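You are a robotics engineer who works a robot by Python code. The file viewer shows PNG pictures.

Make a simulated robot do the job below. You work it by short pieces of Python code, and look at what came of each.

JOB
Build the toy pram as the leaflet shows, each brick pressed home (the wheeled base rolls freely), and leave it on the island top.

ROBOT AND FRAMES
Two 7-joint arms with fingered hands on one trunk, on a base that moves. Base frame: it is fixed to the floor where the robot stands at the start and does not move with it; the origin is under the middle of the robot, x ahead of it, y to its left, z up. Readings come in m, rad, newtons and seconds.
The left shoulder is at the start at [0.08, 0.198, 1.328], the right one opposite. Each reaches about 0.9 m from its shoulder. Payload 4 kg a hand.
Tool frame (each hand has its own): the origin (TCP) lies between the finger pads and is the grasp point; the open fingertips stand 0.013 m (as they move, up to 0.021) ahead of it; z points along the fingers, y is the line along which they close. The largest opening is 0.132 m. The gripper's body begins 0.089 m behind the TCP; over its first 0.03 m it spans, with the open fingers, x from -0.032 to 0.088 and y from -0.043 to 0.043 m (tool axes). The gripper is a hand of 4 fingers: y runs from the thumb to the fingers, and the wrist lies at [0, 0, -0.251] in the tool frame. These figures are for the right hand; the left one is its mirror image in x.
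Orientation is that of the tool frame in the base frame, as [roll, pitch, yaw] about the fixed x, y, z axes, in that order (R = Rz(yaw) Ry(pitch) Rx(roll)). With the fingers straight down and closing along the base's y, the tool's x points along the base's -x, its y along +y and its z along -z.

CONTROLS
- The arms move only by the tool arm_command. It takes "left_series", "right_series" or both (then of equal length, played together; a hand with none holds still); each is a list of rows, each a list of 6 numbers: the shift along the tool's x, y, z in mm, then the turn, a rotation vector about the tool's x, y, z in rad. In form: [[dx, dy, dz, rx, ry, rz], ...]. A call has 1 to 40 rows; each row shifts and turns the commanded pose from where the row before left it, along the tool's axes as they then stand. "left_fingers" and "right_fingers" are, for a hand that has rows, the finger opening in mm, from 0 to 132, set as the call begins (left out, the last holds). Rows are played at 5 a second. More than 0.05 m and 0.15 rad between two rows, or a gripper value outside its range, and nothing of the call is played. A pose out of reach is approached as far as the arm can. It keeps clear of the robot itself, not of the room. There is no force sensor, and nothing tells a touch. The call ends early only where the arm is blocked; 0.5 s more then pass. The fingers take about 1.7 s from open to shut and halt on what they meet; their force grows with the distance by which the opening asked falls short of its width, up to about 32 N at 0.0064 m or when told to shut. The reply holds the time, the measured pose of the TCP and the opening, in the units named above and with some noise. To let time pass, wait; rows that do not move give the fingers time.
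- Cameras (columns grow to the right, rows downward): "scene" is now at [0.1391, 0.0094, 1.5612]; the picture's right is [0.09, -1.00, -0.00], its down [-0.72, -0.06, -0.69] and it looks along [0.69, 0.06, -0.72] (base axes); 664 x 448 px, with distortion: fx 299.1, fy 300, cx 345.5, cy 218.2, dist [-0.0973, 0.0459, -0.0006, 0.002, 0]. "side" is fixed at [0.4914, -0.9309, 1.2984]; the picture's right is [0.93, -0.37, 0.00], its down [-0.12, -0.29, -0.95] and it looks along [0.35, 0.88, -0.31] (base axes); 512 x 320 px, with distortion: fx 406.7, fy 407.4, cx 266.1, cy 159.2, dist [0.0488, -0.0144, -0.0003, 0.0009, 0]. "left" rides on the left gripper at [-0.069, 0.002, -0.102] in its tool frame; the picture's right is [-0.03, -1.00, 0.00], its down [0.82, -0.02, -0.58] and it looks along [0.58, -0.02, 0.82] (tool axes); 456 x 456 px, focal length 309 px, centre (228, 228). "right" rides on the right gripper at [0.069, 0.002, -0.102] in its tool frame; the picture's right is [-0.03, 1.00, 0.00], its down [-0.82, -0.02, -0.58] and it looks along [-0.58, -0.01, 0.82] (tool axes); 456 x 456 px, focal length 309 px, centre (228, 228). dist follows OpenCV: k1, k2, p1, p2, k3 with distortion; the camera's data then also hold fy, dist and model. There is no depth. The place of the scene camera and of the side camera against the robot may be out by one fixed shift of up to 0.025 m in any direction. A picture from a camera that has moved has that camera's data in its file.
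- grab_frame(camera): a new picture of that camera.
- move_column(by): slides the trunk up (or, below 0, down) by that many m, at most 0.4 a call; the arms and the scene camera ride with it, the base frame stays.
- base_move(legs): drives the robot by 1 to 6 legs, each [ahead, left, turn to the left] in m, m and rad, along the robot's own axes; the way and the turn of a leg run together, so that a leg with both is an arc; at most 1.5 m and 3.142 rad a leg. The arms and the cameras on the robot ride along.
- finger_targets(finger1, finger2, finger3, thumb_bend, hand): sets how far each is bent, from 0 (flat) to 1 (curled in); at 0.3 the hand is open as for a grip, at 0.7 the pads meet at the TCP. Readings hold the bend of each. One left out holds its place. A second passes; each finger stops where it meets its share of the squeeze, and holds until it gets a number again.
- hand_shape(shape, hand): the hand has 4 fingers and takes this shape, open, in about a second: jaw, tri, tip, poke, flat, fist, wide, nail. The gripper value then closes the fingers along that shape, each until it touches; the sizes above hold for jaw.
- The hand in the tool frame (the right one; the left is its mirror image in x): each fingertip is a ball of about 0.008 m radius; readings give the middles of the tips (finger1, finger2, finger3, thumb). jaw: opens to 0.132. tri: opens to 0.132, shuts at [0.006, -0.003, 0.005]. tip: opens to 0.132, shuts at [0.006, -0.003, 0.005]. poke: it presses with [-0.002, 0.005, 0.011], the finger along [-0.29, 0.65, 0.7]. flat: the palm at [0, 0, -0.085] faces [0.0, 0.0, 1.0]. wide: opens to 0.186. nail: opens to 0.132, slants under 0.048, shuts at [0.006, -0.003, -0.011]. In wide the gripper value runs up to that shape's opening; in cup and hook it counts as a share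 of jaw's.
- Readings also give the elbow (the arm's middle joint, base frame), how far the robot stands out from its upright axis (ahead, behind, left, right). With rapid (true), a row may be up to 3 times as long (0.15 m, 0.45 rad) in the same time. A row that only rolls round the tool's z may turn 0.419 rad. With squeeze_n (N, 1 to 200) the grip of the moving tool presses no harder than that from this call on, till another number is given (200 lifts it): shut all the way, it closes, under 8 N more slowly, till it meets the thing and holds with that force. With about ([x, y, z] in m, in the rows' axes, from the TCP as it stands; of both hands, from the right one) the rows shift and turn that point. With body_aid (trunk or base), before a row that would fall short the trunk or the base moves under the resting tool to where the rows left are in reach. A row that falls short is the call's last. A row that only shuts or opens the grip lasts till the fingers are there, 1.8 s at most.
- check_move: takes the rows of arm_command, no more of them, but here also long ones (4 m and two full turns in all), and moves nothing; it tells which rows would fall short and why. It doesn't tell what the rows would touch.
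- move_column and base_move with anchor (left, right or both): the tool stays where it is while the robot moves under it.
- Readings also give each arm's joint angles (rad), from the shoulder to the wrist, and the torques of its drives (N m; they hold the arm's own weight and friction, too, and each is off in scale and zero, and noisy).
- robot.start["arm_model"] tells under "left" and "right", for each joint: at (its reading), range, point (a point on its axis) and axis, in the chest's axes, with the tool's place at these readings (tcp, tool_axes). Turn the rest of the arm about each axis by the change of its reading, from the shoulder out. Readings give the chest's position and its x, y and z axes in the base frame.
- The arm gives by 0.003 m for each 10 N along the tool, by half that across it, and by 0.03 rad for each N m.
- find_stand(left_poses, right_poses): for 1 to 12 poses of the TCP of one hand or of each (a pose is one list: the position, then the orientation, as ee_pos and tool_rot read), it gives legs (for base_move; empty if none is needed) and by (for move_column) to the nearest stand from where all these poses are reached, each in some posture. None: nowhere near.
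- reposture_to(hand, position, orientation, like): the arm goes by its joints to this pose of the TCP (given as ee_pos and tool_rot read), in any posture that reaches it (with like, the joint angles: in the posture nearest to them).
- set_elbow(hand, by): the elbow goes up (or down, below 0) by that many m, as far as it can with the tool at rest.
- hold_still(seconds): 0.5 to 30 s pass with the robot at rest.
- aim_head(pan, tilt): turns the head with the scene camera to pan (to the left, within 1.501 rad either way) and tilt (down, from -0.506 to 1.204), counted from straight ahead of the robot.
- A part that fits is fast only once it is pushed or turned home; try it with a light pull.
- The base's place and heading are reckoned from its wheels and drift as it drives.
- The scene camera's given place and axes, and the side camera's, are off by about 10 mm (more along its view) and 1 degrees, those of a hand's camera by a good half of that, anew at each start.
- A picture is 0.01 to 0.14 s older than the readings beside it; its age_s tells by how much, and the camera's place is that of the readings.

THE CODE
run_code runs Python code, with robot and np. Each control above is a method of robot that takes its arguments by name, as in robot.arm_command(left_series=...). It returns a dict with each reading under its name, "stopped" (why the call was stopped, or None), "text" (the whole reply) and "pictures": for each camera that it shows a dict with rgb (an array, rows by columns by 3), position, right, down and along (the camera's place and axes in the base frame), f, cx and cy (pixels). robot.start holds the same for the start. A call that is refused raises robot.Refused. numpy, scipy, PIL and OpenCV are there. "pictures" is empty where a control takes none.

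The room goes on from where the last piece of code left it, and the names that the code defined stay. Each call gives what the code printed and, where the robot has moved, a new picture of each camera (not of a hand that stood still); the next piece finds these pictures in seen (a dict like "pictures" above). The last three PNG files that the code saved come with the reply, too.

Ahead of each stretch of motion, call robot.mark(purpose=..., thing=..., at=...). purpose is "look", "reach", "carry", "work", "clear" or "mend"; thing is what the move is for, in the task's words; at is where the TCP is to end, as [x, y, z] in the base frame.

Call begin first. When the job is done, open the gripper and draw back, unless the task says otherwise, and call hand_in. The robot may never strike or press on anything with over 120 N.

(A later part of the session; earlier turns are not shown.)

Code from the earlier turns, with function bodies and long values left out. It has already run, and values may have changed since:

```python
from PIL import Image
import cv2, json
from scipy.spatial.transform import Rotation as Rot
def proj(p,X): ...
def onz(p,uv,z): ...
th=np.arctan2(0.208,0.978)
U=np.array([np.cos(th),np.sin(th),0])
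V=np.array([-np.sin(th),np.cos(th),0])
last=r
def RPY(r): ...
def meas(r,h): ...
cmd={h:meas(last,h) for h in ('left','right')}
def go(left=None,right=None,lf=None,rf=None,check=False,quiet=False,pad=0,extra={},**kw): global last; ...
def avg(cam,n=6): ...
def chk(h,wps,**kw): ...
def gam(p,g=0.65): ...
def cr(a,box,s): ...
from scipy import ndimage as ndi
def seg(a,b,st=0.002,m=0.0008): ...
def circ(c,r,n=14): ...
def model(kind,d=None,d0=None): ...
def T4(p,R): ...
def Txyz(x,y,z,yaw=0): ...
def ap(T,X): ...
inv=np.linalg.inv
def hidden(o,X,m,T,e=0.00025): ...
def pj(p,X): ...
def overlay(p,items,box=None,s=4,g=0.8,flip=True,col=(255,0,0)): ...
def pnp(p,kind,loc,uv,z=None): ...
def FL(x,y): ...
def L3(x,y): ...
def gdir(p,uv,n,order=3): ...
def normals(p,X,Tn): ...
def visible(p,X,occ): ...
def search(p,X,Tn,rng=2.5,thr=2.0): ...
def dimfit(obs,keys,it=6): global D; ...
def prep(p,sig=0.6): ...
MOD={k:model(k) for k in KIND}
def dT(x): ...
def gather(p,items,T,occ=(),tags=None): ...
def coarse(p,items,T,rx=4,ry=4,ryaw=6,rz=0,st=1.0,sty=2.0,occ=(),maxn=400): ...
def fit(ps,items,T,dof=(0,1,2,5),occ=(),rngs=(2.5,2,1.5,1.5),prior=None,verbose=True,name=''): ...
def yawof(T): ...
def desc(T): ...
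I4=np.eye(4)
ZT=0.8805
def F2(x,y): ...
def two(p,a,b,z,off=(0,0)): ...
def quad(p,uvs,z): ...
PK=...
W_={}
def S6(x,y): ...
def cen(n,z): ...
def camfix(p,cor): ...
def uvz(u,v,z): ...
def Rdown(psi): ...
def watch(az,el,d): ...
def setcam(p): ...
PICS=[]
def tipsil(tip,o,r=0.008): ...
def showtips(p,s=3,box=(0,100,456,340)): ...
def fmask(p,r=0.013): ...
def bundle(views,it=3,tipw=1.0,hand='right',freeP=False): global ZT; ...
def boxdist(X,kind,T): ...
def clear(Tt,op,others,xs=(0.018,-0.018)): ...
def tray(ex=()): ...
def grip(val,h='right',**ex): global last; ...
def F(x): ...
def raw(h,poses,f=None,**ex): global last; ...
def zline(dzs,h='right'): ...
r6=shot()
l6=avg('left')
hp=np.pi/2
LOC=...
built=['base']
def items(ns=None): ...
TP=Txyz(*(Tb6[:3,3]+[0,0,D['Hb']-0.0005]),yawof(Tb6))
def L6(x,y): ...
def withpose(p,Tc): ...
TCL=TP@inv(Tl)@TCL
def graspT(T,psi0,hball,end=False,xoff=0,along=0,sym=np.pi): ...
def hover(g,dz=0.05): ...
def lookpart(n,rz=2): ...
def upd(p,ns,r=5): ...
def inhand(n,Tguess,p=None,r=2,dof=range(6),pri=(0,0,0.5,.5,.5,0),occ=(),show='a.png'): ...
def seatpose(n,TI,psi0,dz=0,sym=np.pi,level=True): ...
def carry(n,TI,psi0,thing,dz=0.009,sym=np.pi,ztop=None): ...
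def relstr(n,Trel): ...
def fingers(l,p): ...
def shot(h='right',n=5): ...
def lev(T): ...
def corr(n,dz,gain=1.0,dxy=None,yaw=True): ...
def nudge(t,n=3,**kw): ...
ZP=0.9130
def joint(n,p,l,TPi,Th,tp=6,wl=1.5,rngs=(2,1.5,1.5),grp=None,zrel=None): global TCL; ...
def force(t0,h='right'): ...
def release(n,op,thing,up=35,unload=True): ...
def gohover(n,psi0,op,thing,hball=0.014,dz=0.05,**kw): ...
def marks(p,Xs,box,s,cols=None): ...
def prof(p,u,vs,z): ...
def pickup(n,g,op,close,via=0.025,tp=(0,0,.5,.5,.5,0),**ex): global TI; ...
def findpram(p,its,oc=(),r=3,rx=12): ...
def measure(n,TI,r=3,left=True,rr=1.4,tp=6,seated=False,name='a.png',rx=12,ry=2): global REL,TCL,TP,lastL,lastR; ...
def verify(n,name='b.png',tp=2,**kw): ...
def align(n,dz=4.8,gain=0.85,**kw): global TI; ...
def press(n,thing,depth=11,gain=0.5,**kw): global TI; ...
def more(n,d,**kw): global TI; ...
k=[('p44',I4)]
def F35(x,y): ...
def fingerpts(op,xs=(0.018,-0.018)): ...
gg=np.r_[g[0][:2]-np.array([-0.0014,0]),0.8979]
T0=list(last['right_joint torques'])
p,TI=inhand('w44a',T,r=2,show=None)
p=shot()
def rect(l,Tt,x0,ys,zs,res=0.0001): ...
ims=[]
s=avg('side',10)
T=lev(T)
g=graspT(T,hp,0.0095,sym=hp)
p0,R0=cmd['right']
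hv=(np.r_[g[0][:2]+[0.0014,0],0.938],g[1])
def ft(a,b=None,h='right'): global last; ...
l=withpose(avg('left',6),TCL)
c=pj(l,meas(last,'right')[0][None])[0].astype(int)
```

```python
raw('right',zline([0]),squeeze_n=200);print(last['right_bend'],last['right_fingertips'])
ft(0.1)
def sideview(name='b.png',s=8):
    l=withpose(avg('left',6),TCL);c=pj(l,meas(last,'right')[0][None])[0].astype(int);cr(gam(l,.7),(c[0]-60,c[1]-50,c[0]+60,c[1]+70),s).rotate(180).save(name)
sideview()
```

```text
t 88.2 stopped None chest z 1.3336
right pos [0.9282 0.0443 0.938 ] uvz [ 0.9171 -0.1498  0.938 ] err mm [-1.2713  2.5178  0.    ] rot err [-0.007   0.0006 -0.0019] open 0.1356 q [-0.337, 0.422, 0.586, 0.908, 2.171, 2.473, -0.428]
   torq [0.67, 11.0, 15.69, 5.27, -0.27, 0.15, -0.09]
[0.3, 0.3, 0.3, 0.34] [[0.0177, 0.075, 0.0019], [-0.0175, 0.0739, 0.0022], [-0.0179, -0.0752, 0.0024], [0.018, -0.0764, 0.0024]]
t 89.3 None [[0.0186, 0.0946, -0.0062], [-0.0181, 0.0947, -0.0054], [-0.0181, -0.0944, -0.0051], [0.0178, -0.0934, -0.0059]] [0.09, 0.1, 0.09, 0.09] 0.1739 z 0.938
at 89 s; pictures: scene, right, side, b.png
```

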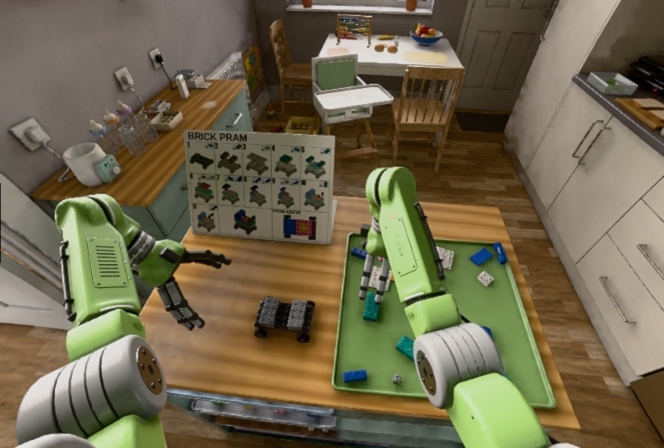

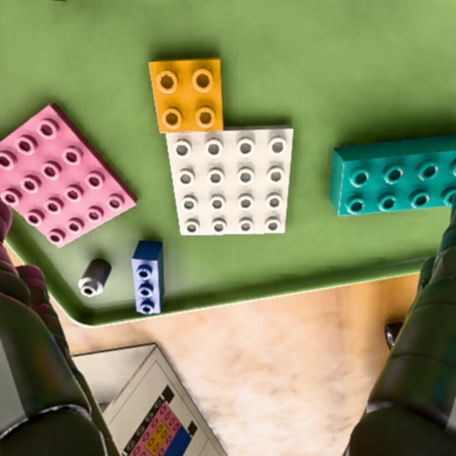

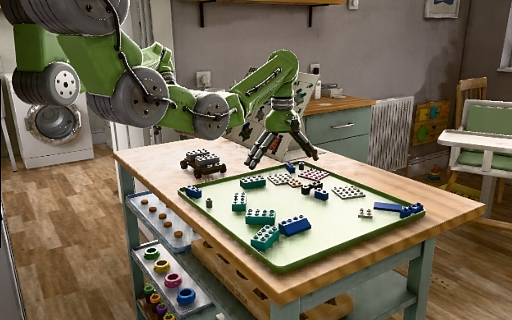

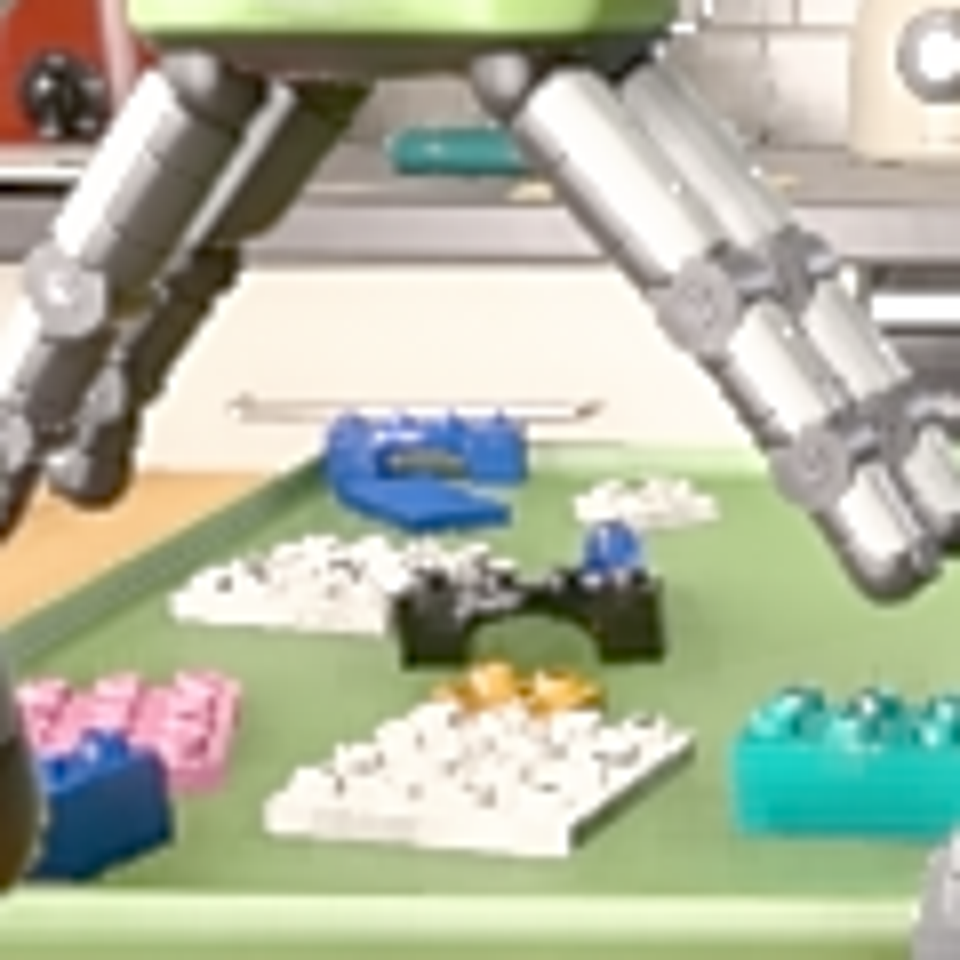

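```python
def shape(s,h='right'):
    global last
    last=robot.hand_shape(shape=s,hand=h);print('t',last['time_s'],last['stopped'],last[h+'_shape'],last[h+'_fingertips'],last[h+'_bend'],last[h+'_opening'],'z',last[h+'_ee_pos'][2]);return last
shape('flat');sideview()
```

```text
t 90.2 None flat [[0.0177, 0.0329, 0.0165], [-0.0178, 0.0182, 0.0162], [-0.0182, -0.0185, 0.016], [0.0189, 0.0234, 0.002]] [0.51, 0.59, 0.59, 0.71] 0.0001 z 0.938
at 90 s; pictures: scene, right, side, b.png
```

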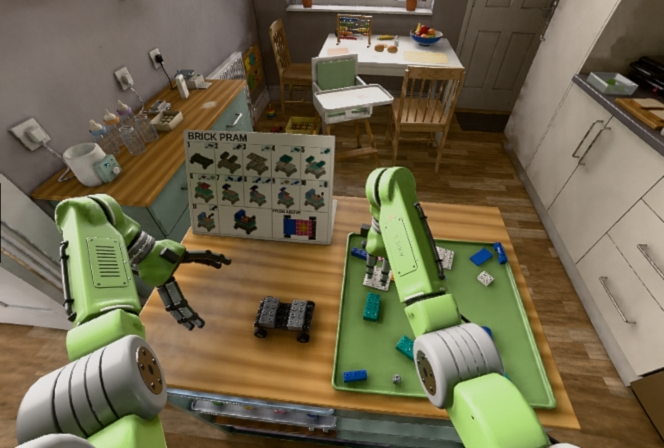

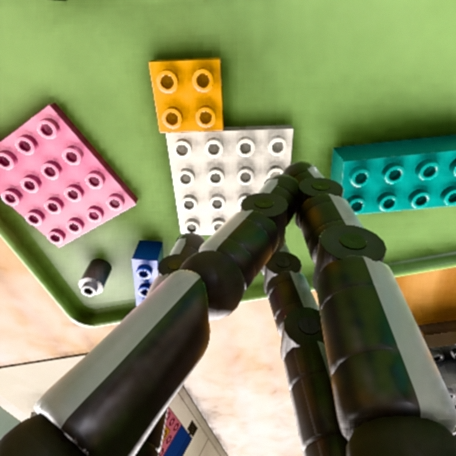

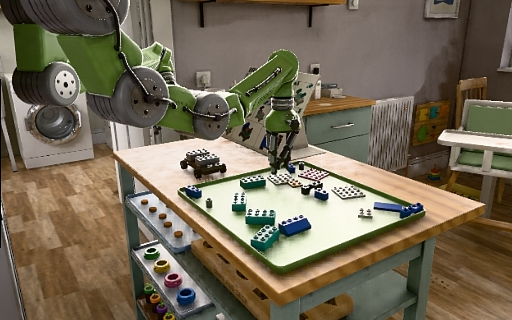

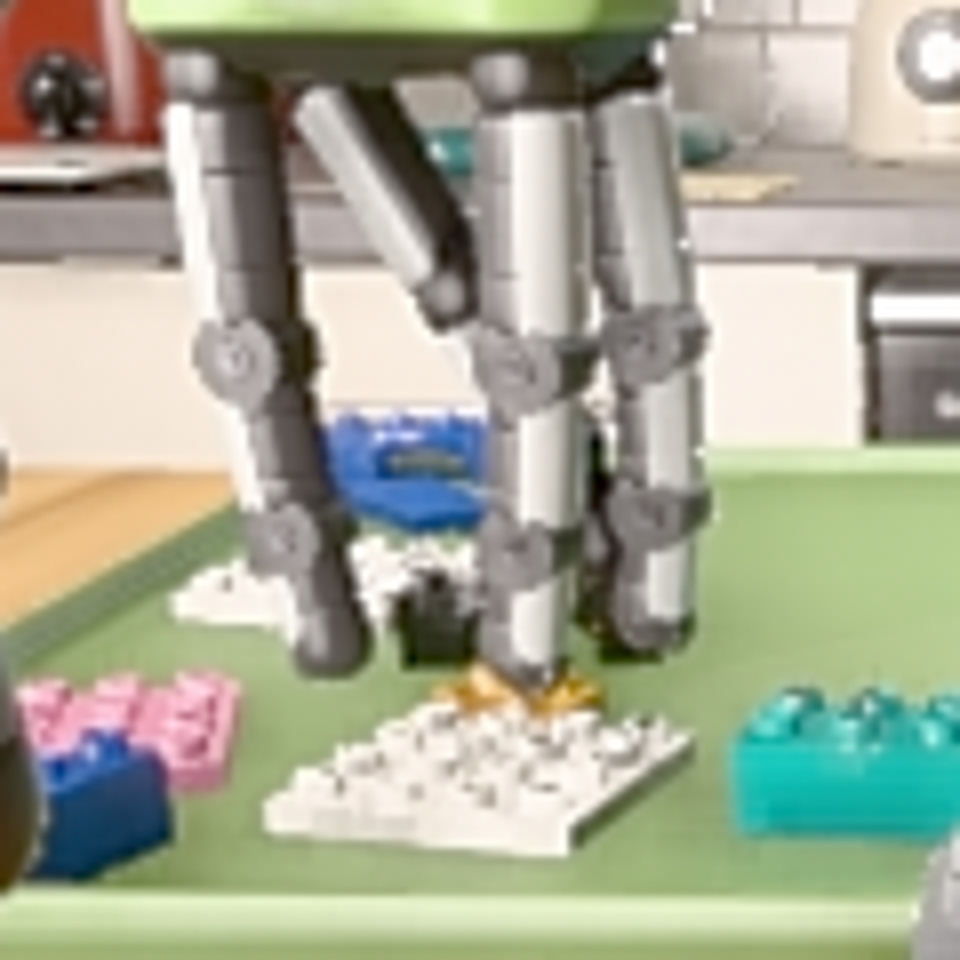

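```python
pw=shot();pw['mask']=np.zeros((456,456),bool)
pv=[q for q in PICS if q['t']<=83.0][-1]
W_['yel']=Txyz(.9471,-.0047,ZT,np.radians(-89.6))
p0,R0=cmd['right'];tip=np.array([-0.018,-0.0185,0.016]);e=np.array([-0.0013,0.001,0])
a=W_['yel'][:3,3]-R0@tip-e;a[2]=0.9105;b=a+uvz(0.848,-0.228,0)-np.r_[W_['yel'][:2,3],0]
for q in (a,(a+b)/2,b):
    X=ap(T4(q,R0),np.array(last['right_fingertips'])[:2]);print([sorted((round(float(boxdist(x[None],k_,T_)[0]-.008)*1000),n) for n,(k_,T_) in tray(['yel']).items())[:2] for x in X])
T0=list(last['right_joint torques'])
robot.mark(purpose='mend',thing='yellow 2x2 plate, in the way of the white plate',at=F(b))
go(right=[(a+[0,0,0.022],R0),(a,R0)],v=0.02,blend=0.01);print('F',force(T0),last['right_fingertips'])
go(right=[(b,R0)],v=0.016);print('F',force(T0),last['right_fingertips'])
```

```text
[[(34, 'karch'), (43, 'w44a')], [(8, 'w44a'), (39, 'tealA')]]
[[(63, 'karch'), (63, 'tealB')], [(34, 'w44a'), (41, 'tealA')]]
[[(37, 'tealB'), (72, 'tealC')], [(42, 'tealB'), (59, 'tealA')]]
t 91.9 stopped None chest z 1.3327
right pos [ 0.9297 -0.0241  0.9177] uvz [ 0.9043 -0.217   0.9177] err mm [-0.1587 -0.4425  7.2   ] rot err [-0.0001 -0.0116 -0.0049] open 0.0001 q [-0.218, 0.272, 0.646, 1.002, 2.183, 2.459, -0.534]
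F 13.820519717246443 [[0.0176, 0.0349, 0.0159], [-0.0178, 0.0089, 0.0135], [-0.0177, -0.0068, 0.0133], [0.0197, 0.0252, 0.0004]]
t 93.7 stopped None chest z 1.3332
right pos [ 0.8594 -0.0655  0.9114] uvz [ 0.827  -0.2428  0.9114] err mm [-0.2372  0.0633  0.9   ] rot err [-0.005  -0.0016 -0.0029] open 0.0001 q [-0.197, -0.115, 0.895, 1.206, 2.049, 2.627, -0.689]
F 4.046079920074887 [[0.0176, 0.0349, 0.0159], [-0.0178, 0.0089, 0.0135], [-0.0184, -0.0102, 0.0145], [0.019, 0.0288, -0.0014]]
at 94 s; pictures: scene, right, side
```

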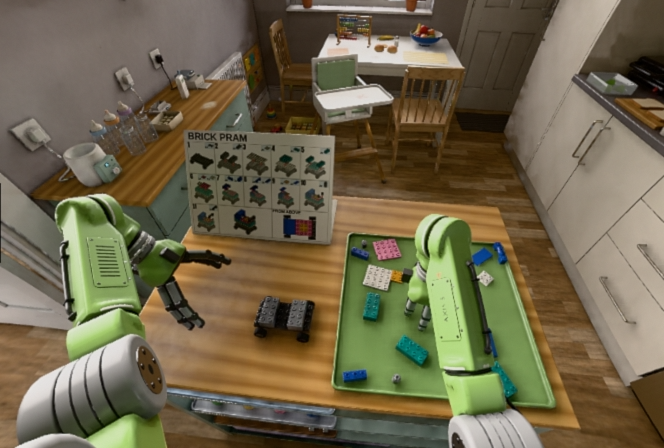

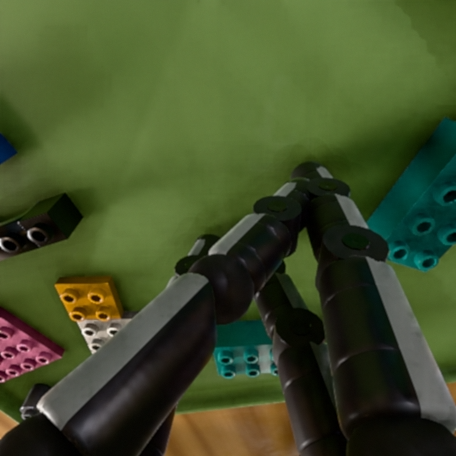

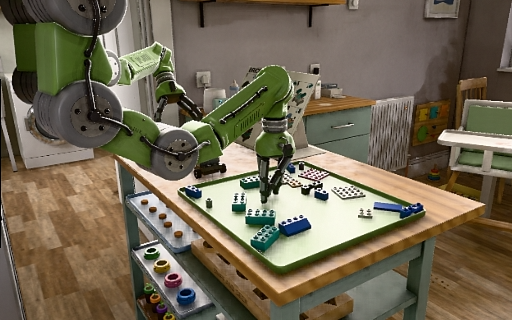

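```python
T=W_['w44a'];g=graspT(T,hp,0.0125,sym=hp);p0,R0=cmd['right'];hv=(g[0]+[0.0012,-0.001,0.035],g[1])
robot.mark(purpose='mend',thing='white 4x4 plate (step 3)',at=F(g[0]))
go(right=[(np.r_[p0[:2],0.945],R0),(np.r_[hv[0][:2],0.945],g[1])],v=0.03,blend=0.015)
shape('jaw')
go(right=[(np.r_[hv[0][:2],0.922],g[1])],rf=57,v=0.008)
p,T=lookpart('w44a');T[2,3]=ZT;W_['w44a']=T;upd(p,['yel','tealA'],6)
g=graspT(T,hp,0.0125,sym=hp);print(clear(T4(*g),.057,tray(['w44a'])),desc(inv(p['tool'])@T))
```

```text
t 95.5 stopped None chest z 1.3461
right pos [0.9273 0.0413 0.9446] uvz [ 0.9156 -0.1525  0.9446] err mm [-1.9713  0.5178 -0.4   ] rot err [-0.01    0.0016 -0.0049] open 0.0001 q [-0.337, 0.412, 0.597, 0.887, 2.194, 2.442, -0.405]
t 96.4 None jaw [[0.0174, 0.0678, 0.0066], [-0.0182, 0.0711, 0.0077], [-0.0184, -0.0686, 0.0072], [0.0177, -0.0706, 0.0068]] [0.33, 0.32, 0.33, 0.31] 0.131 z 0.9448
t 97.9 stopped None chest z 1.3461
right pos [0.9286 0.0401 0.9218] uvz [ 0.9166 -0.154   0.9218] err mm [-0.6713 -0.6822 -0.2   ] rot err [-0.007   0.0006 -0.0049] open 0.0621 q [-0.333, 0.417, 0.531, 0.906, 2.257, 2.356, -0.344]
w44a xyz [928.6  42.1 885. ] rpy [  0.    0.  -90.3] n 673 rms 0.44 found 0.97
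 was xyz [928.1  41.8 884.9] rpy [  0.    0.  -90.1]
yel xyz [947.   -5.6 884.9] rpy [  0.    0.  -90.1] n 234 rms 0.48 found 0.90
   was xyz [947.1  -4.7 884.9] rpy [  0.    0.  -89.6]
tealA xyz [840.7  36.7 884.9] rpy [   0.    0. -176.] n 91 rms 0.35 found 0.91
   was xyz [840.5  35.8 884.9] rpy [   0.     0.  -175.4]
[(-0.8, 'tealA'), (6.7, 'yel'), (10.7, 'pink')] xyz [-2.2  0.  36.9] rpy [-180.    -0.4   -0.2]
at 98 s; pictures: scene, right, side, a.png
```

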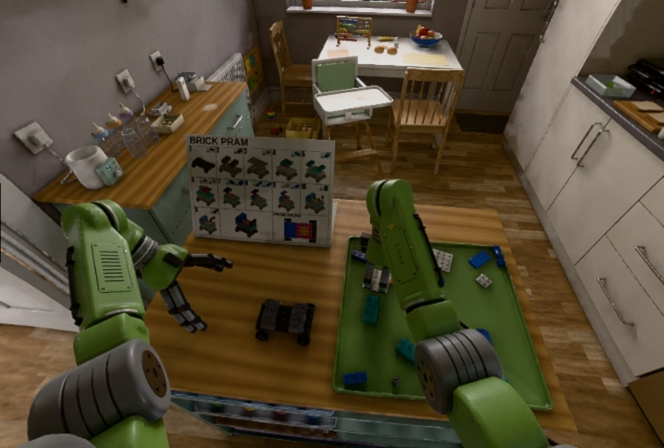

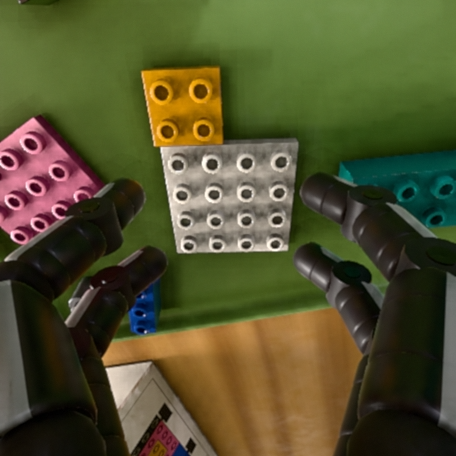

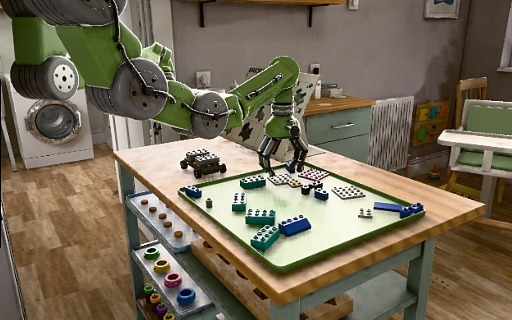

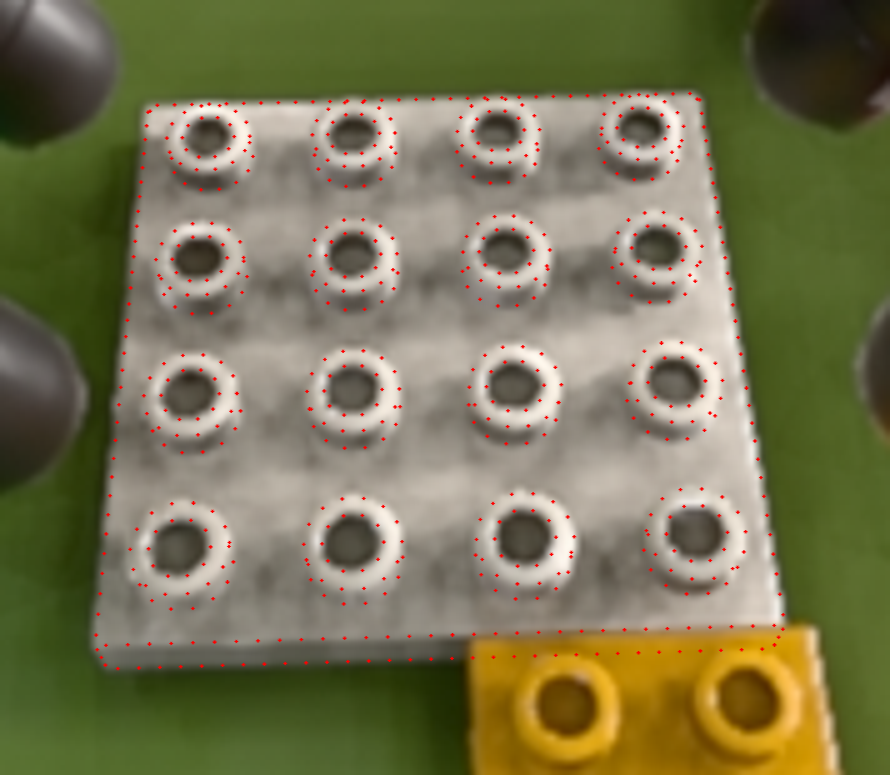

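```python
def toolshift(Ti,want,yaw=True,sym=hp):
    """new commanded pose so that the part, now at Ti in the tool, comes to lie at want"""
    p0,R0=cmd['right'];Tm=T4(*meas(last,'right'));d=Tm[:3,:3]@Ti[:3,3]
    dy=(yawof(Tm@Ti)-yawof(T4(p0,R0))+sym/2)%sym-sym/2 if yaw else 0
    R=Rot.from_euler('z',dy*0.8).as_matrix()@R0;return p0+d-R@np.array(want),R
def seepart(n,Tg,r=2,dof=(0,1,2,5),rz=2):
    p=shot();fmask(p);k=[(PK[n],I4)];T=fit(p,k,coarse(p,k,Tg,r,r,0 if PK[n]=='cyl' else 2,rz,.7,1),dof=dof,name=n);Ti=inv(p['tool'])@T;print('  in tool',desc(Ti),last['right_opening']);return p,T,Ti
Ti=inv(p['tool'])@T;t=toolshift(Ti,[0,0,0.0168]);T0=list(last['right_joint torques'])
raw('right',[(t[0]+[0,0,d*1e-3],t[1]) for d in (15,8,3,0)],f=56);print('F',force(T0))
p,T,Ti=seepart('w44a',W_['w44a'])
cr(gam(p,.9),(90,120,370,320),4.5).rotate(180).save('b.png')
```

```text
t 99.0 stopped None chest z 1.3406
right pos [0.93   0.0433 0.903 ] uvz [ 0.9187 -0.1511  0.903 ] err mm [0.763  0.5531 1.0878] rot err [-0.007   0.0006 -0.0022] open 0.0563 q [-0.337, 0.44, 0.463, 0.922, 2.292, 2.306, -0.307]
   torq [1.03, 10.93, 14.79, 4.69, -0.27, 0.07, -0.09]
F 0.955901845515313
w44a xyz [929.6  43.3 885.1] rpy [  0.    0.  -90.2] n 625 rms 0.47 found 0.96
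  in tool xyz [-0.1  0.4 17.9] rpy [-180.    -0.4   -0.2] 0.0563
at 99 s; pictures: scene, right, side, b.png
```

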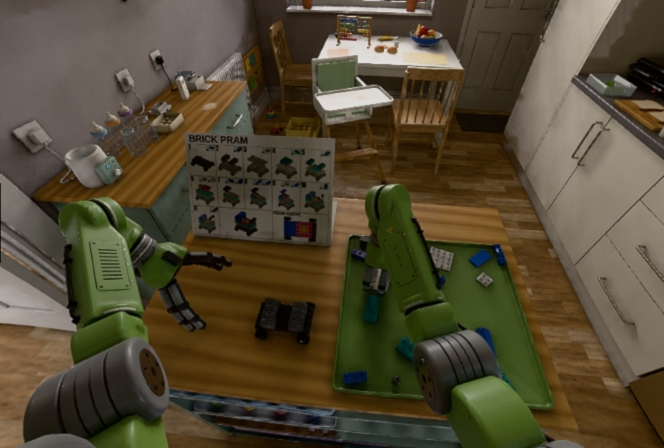

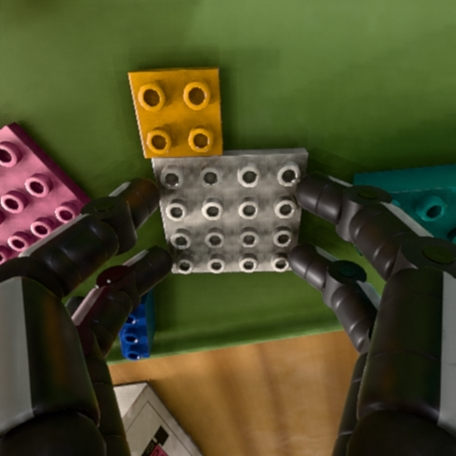

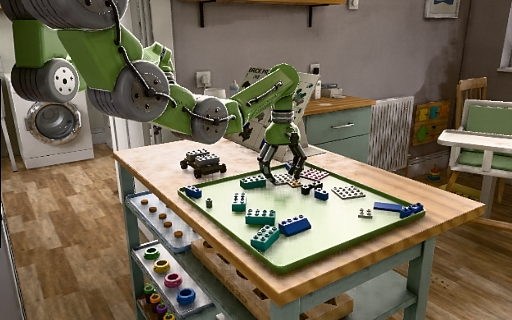

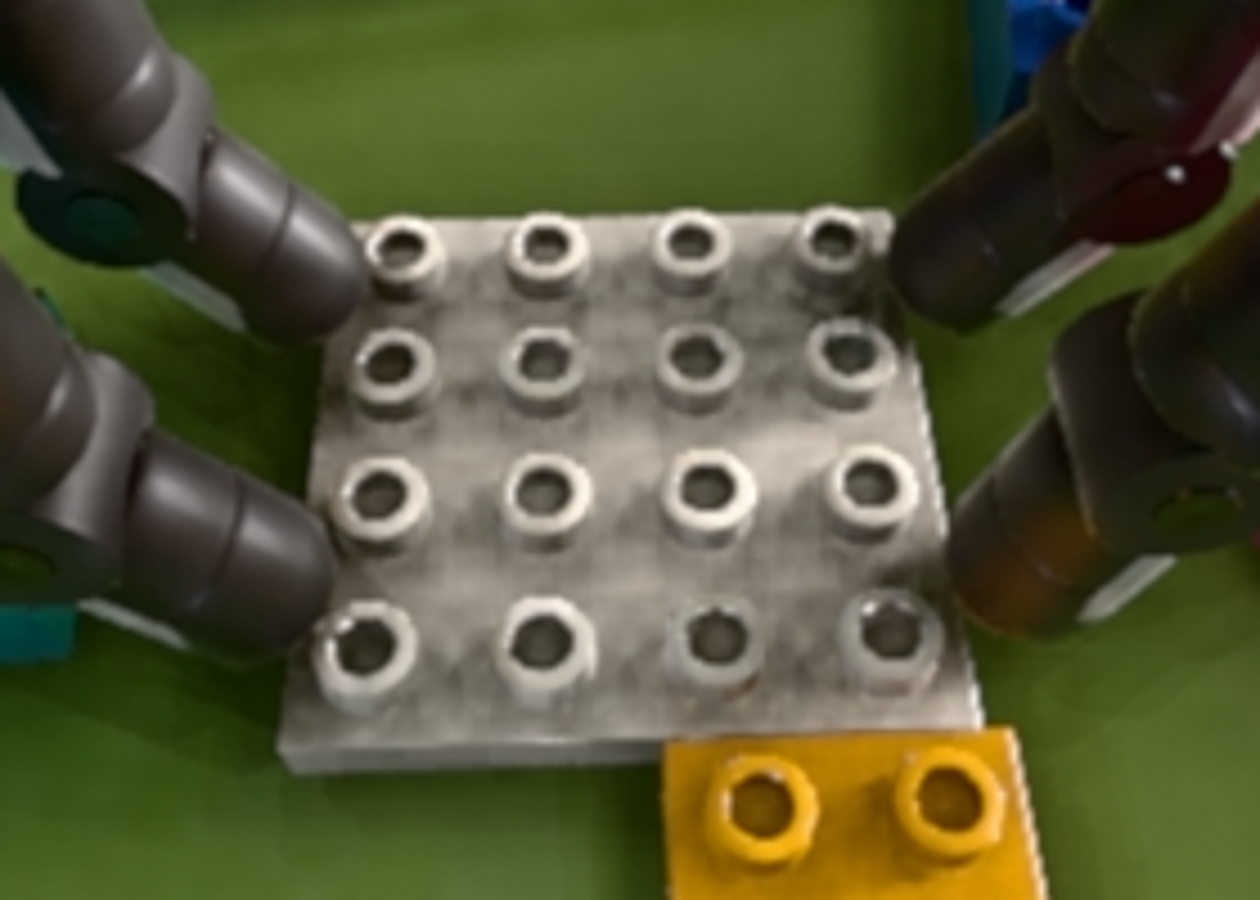

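```python
grip(36,squeeze_n=20);print('F',force(T0))
p,T,Ti=seepart('w44a',T,dof=range(6))
cr(gam(p,.9),(90,120,370,320),4.5).rotate(180).save('b.png')
```

```text
t 99.9 stopped None chest z 1.3412
right pos [0.9287 0.0424 0.9041] uvz [ 0.9172 -0.1517  0.9041] err mm [-0.537  -0.3469  2.1878] rot err [-0.006   0.0006 -0.0002] open 0.0504 q [-0.337, 0.44, 0.464, 0.922, 2.292, 2.307, -0.309]
[[0.0179, 0.0321, 0.0051], [-0.0176, 0.0299, 0.0053], [-0.0179, -0.0349, 0.0045], [0.0184, -0.0342, 0.0057]] [0.55, 0.56, 0.54, 0.54]
F 3.67182565530202
w44a xyz [930.8  42.3 885.5] rpy [  0.   -0.2 -90.2] n 564 rms 0.43 found 0.96
  in tool xyz [-0.1 -2.1 18.6] rpy [-180.    -0.2   -0.1] 0.0504
at 100 s; pictures: scene, right, side, b.png
```

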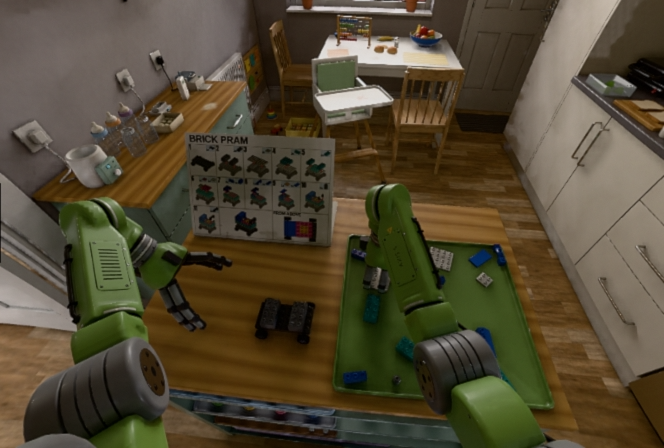

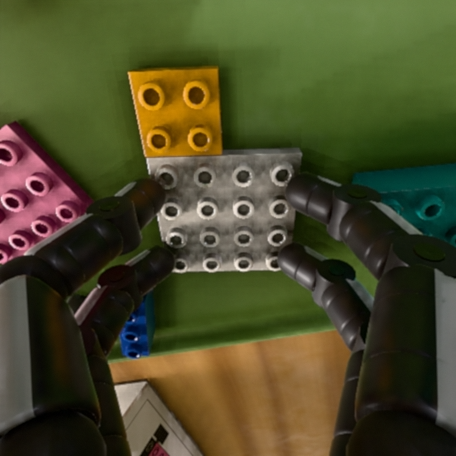

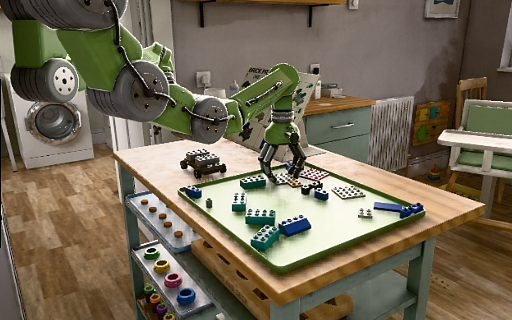

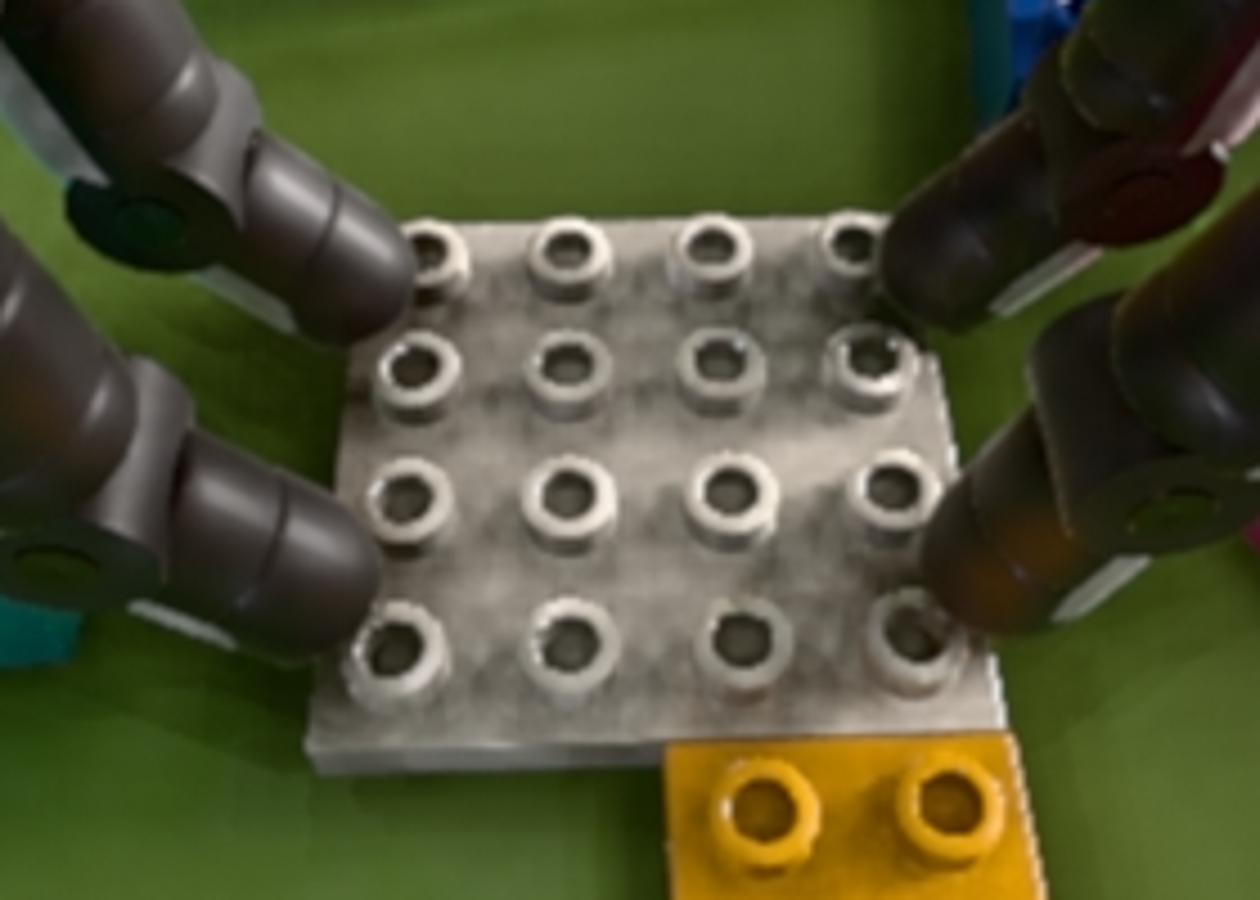

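```python
TI=Ti;W_['w44a']=lev(T)
robot.mark(purpose='carry',thing='white 4x4 plate (step 3)',at=F(cmd['right'][0]+[0,0,0.016]))
raw('right',zline([2,6,11,16]));print(last['right_fingertips'])
def heldcheck(n):
    p=shot();fmask(p);k=[(PK[n],I4)];out=[]
    for nm,Tg in (('in hand',p['tool']@TI),('on tray',W_[n])):
        T=fit(p,k,coarse(p,k,Tg,2,2,2,2,.8,1),dof=range(6),name=nm,prior=(0,0,.3,.3,.3,0));out.append(inv(p['tool'])@T);print('  ',desc(out[-1]))
    cr(gam(p,.9),(90,120,370,340),4.5).rotate(180).save('b.png');return out[0]
Ti=heldcheck('w44a')
```

```text
t 101.0 stopped None chest z 1.3406
right pos [0.9273 0.0424 0.9177] uvz [ 0.9158 -0.1514  0.9177] err mm [-1.937  -0.3469 -0.2122] rot err [-0.007   0.0004 -0.0022] open 0.0474 q [-0.337, 0.428, 0.508, 0.923, 2.25, 2.367, -0.349]
   torq [0.68, 11.13, 15.41, 4.97, -0.36, 0.23, -0.16]
[[0.0182, 0.0304, 0.0055], [-0.0176, 0.0299, 0.0053], [-0.0182, -0.0339, 0.005], [0.0181, -0.0314, 0.0048]]
in hand xyz [930.1  42.1 899.1] rpy [  0.   -0.3 -90.5] n 549 rms 0.44 found 0.95
   xyz [ 0.2 -2.8 18.6] rpy [-180.    -0.1    0.2]
on tray xyz [930.7  43.1 888.3] rpy [ -0.   -1.7 -90.7] n 593 rms 0.47 found 0.65
   xyz [-0.9 -3.4 29.4] rpy [180.    1.3   0.4]
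at 101 s; pictures: scene, right, side, b.png
```

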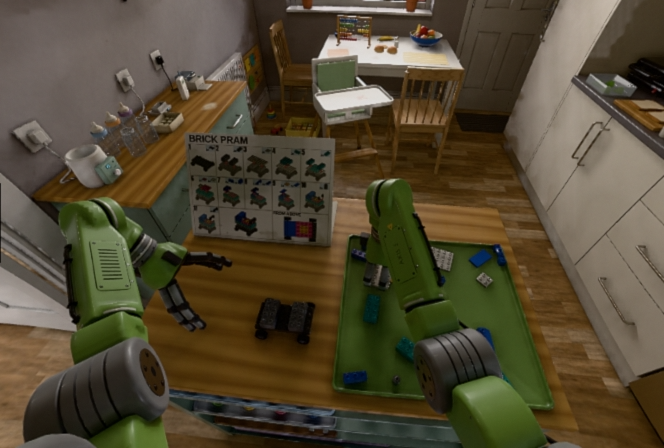

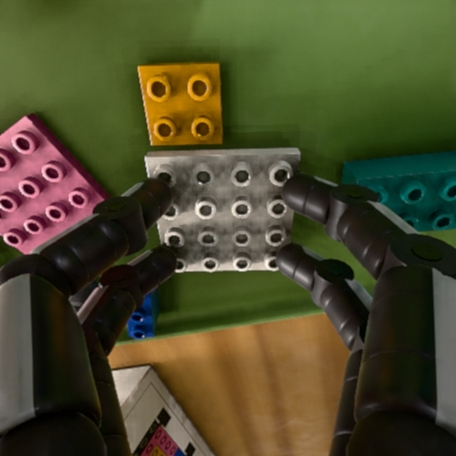

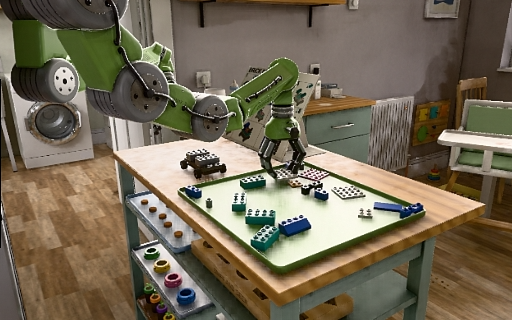

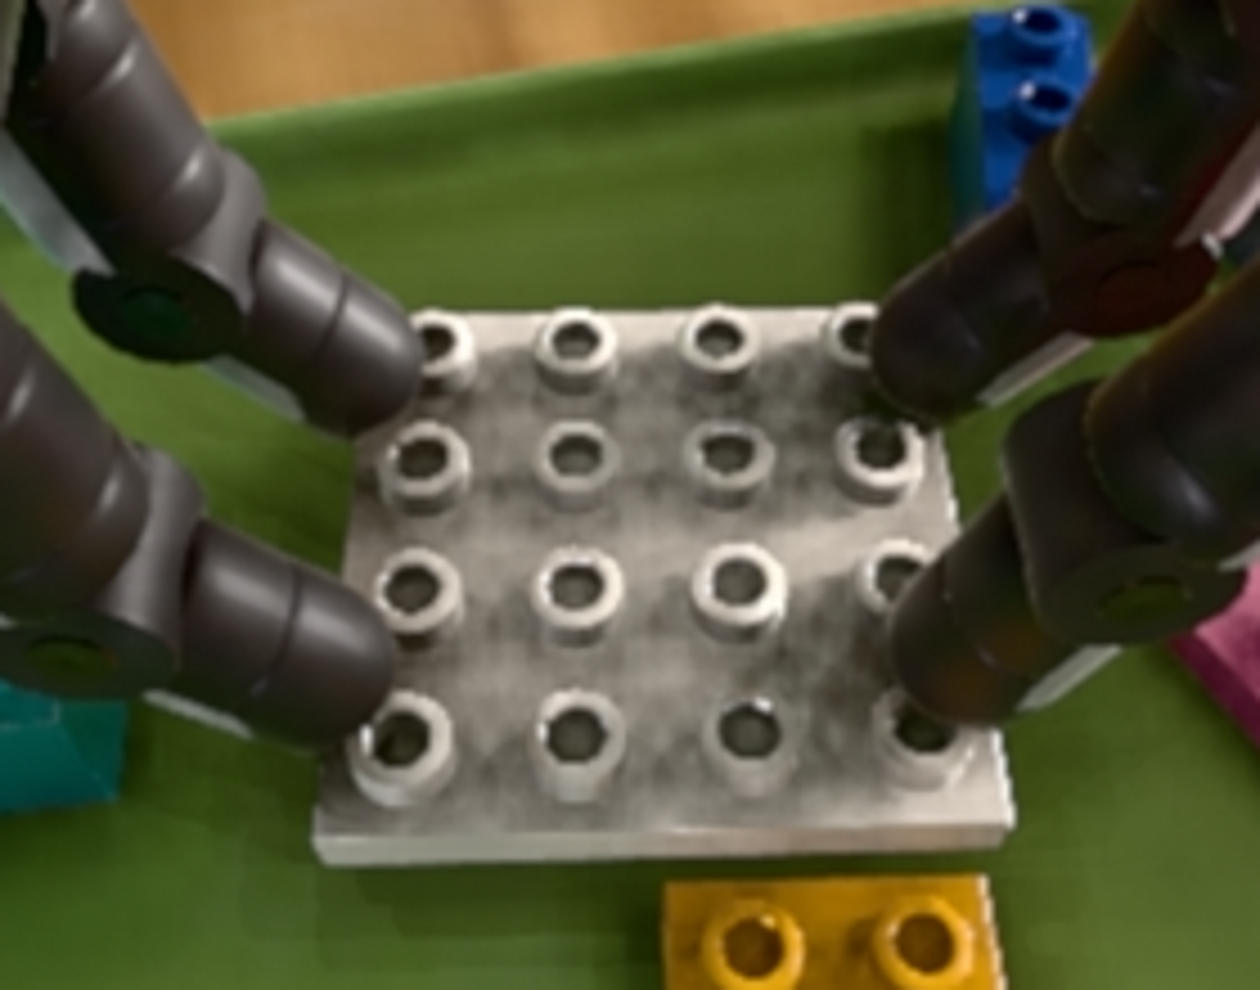

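```python
TI=Ti
def carry(n,TI,psi0,thing,dz=0.008,sym=np.pi,lift=0.04,bias=np.array([0.0015,-0.0003,0])):
    t=seatpose(n,TI,psi0,dz,sym);t=(t[0]+bias,t[1]);p0,R0=cmd['right']
    top=max(TP[2,3]+LOC[m][2,3]+MOD[PK[m]]['h'] for m in built)+0.004
    zc=max(top+0.014+max(TI[2,3],0.015),p0[2]+lift,t[0][2]+0.015)
    z1=max(p0[2]+lift,ZT+0.023+0.014+TI[2,3]);d=t[0][:2]-p0[:2];L=np.linalg.norm(d);f=max(0.15,1-0.15/L)
    rv=Rot.from_matrix(R0.T@t[1]).as_rotvec()
    W=[(np.r_[p0[:2],z1],R0),(np.r_[p0[:2]+d*f,max(zc,z1)],R0@Rot.from_rotvec(rv*f).as_matrix()),(np.r_[t[0][:2],zc+0.003],t[1]),t]
    c=chk('right',W,v=0.03,blend=0.015)
    if 'every row' not in c[1]: print(c);return False
    robot.mark(purpose='carry',thing=thing,at=F(t[0]-[0,0,dz]));go(right=W,v=0.03,blend=0.015);return True
if carry('w44a',TI,hp,'white 4x4 plate (step 3)',sym=hp,lift=0.02):
    T0=list(last['right_joint torques']);TI=measure('w44a',TI,tp=2)
```

```text
t 104.1 stopped None chest z 1.3374
right pos [0.7391 0.2536 0.9577] uvz [0.7757 0.0943 0.9577] err mm [-2.6728  0.7322 -1.2527] rot err [-0.0029  0.0041 -0.0009] open 0.0358 q [-0.862, 0.548, 0.466, 0.922, 2.145, 2.515, -0.15]
R only: dXYZ [ 4.42 -0.25  7.1 ] rot [-0.26 -0.04 -2.3 ]
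   joint n [608, 463, 298, 285] found [0.93, 0.41, 0.98, 0.87] rms 0.36
JOINT: dXYZ [ 4.54 -0.37  7.29] rot [-0.34 -0.1  -2.02] | in tool xyz [ 2.2 -3.1 18.6] rpy [179.9  -0.    2.2] | pram xyz [748.6 225.3 912.6] rpy [  0.    0.  -77.9]
at 104 s; pictures: scene, right, side, a.png
```

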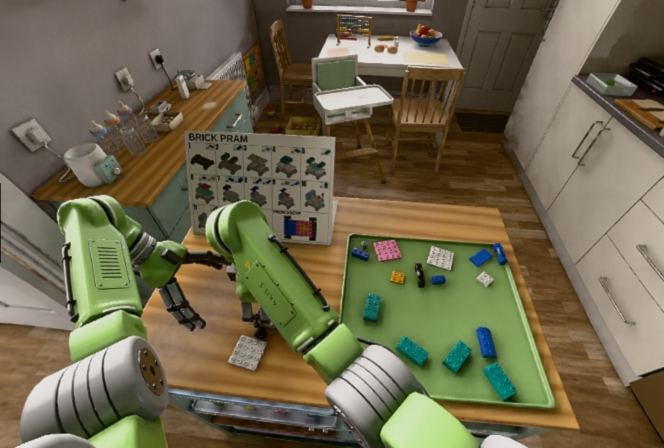

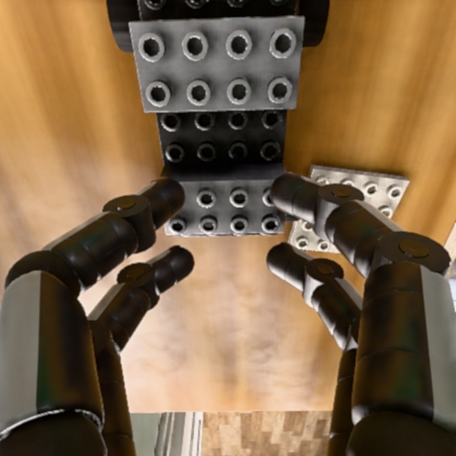

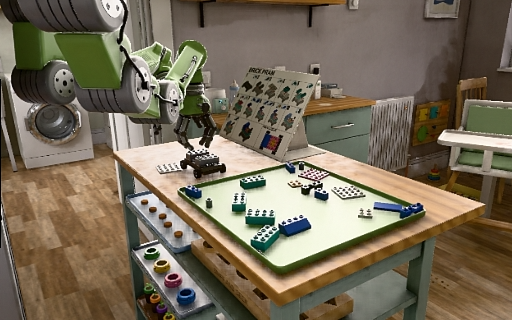

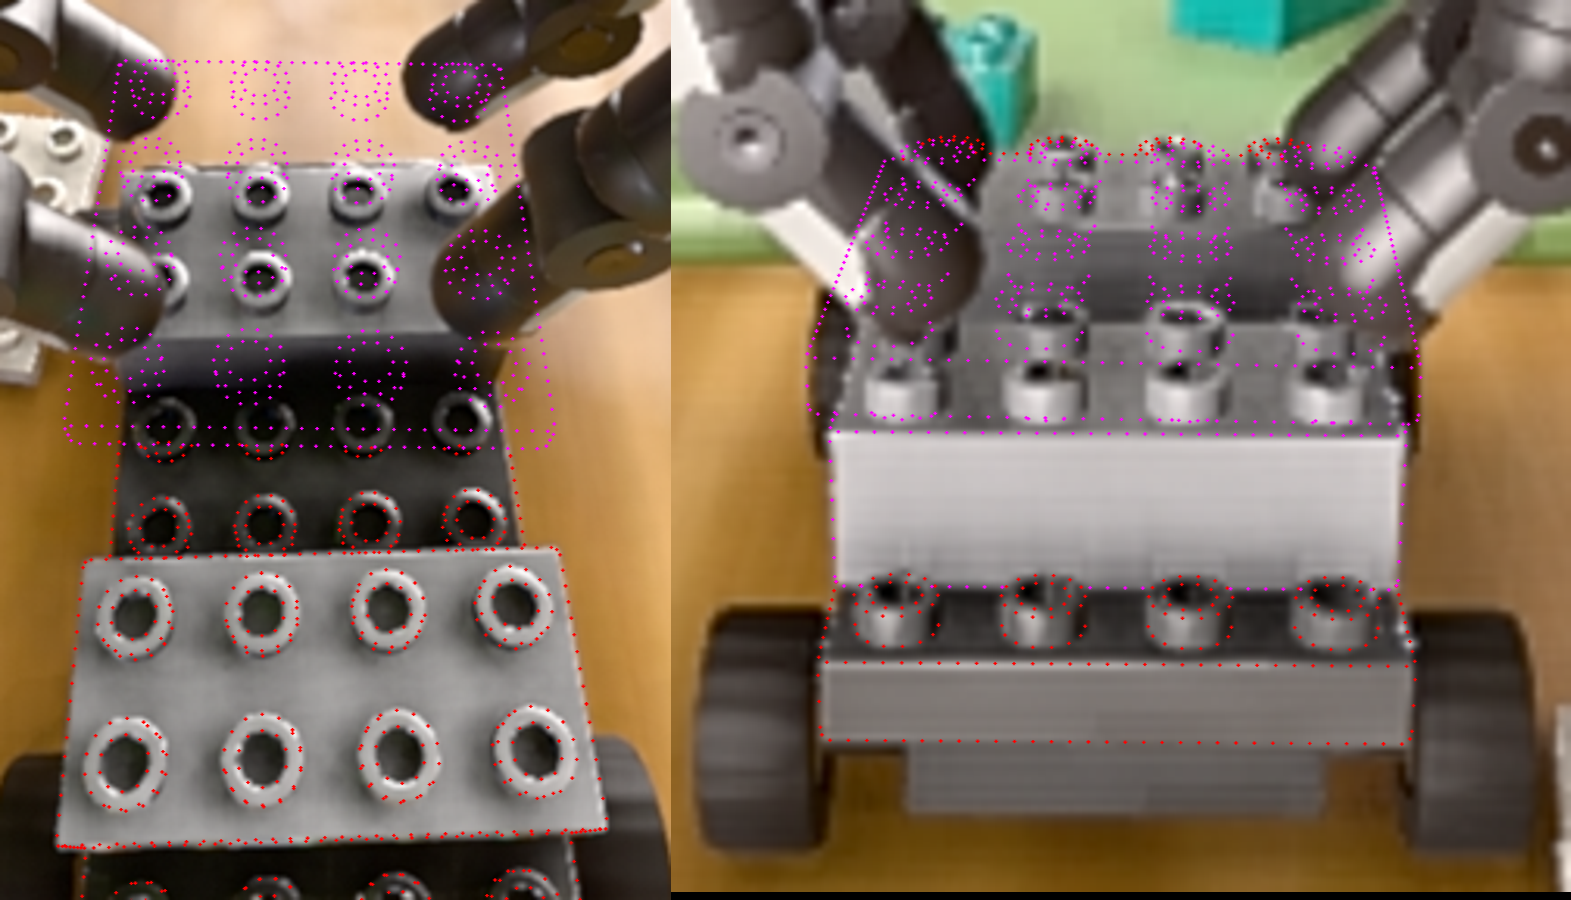

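```python
ZI=ZP-0.0319
p=lastR;p.pop('mask',None);fmask(p)
cr(gam(p,.9),(270,140,440,280),7).save('a.png')
s_=camfix(avg('scene'),[(ap(W_[n],np.array([0,0,z])),uv) for n,z,uv in [('pink',.008,(387,250)),('w44b',.008,(441,257.5)),('yel',.008,(397.5,277.5)),('tealA',.021,(371.5,305)),('tealB',.021,(412,349)),('b13b',.02,(355,375))]])
Q=np.array([onz(s_,uv,ZI+.0064) for uv in [(240,335),(266,340),(255,370),(227,362)]]);print(Q@U,Q@V)
Q=np.array([onz(p,uv,ZI+.0064) for uv in [(311,167),(410,178),(287,243)]]);print(Q@U,Q@V,np.linalg.norm(Q[1]-Q[0]),np.linalg.norm(Q[2]-Q[0]))
c=(Q[1]+Q[2])/2;d=Q[1]-Q[0];T=Txyz(c[0],c[1],ZI,np.arctan2(d[1],d[0]))
oc=[(k_,TP@L) for k_,L in items()]
T=fit(p,k,coarse(p,k,T,5,5,6,0,1,2,oc),dof=(0,1,5),occ=oc,name='w44a');W_['w44a']=T;print(T[:3,3]@U,T[:3,3]@V,np.degrees(yawof(T)-th),'pram',TP[:3,3]@U,TP[:3,3]@V)
overlay(p,[('p44',T)],s=6).save('b.png')
```

```text
[ 0.0065 -0.0013 -0.0108  0.0103 -0.0044  0.0192] 0.7034388702849697
[0.7344 0.7298 0.6627 0.6718] [0.1619 0.098  0.1045 0.1712]
[0.7256 0.6621 0.7353] [0.0943 0.1033 0.1534] 0.06404055340301429 0.059887833584963086
w44a xyz [655.  274.2 881.1] rpy [   0.     0.  -176.9] n 159 rms 0.31 found 0.97
0.6977389800331376 0.13189273943628793 -188.88585680571074 pram 0.779122178610263 0.06466182467091805
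at 104 s; pictures: a.png, b.png
```

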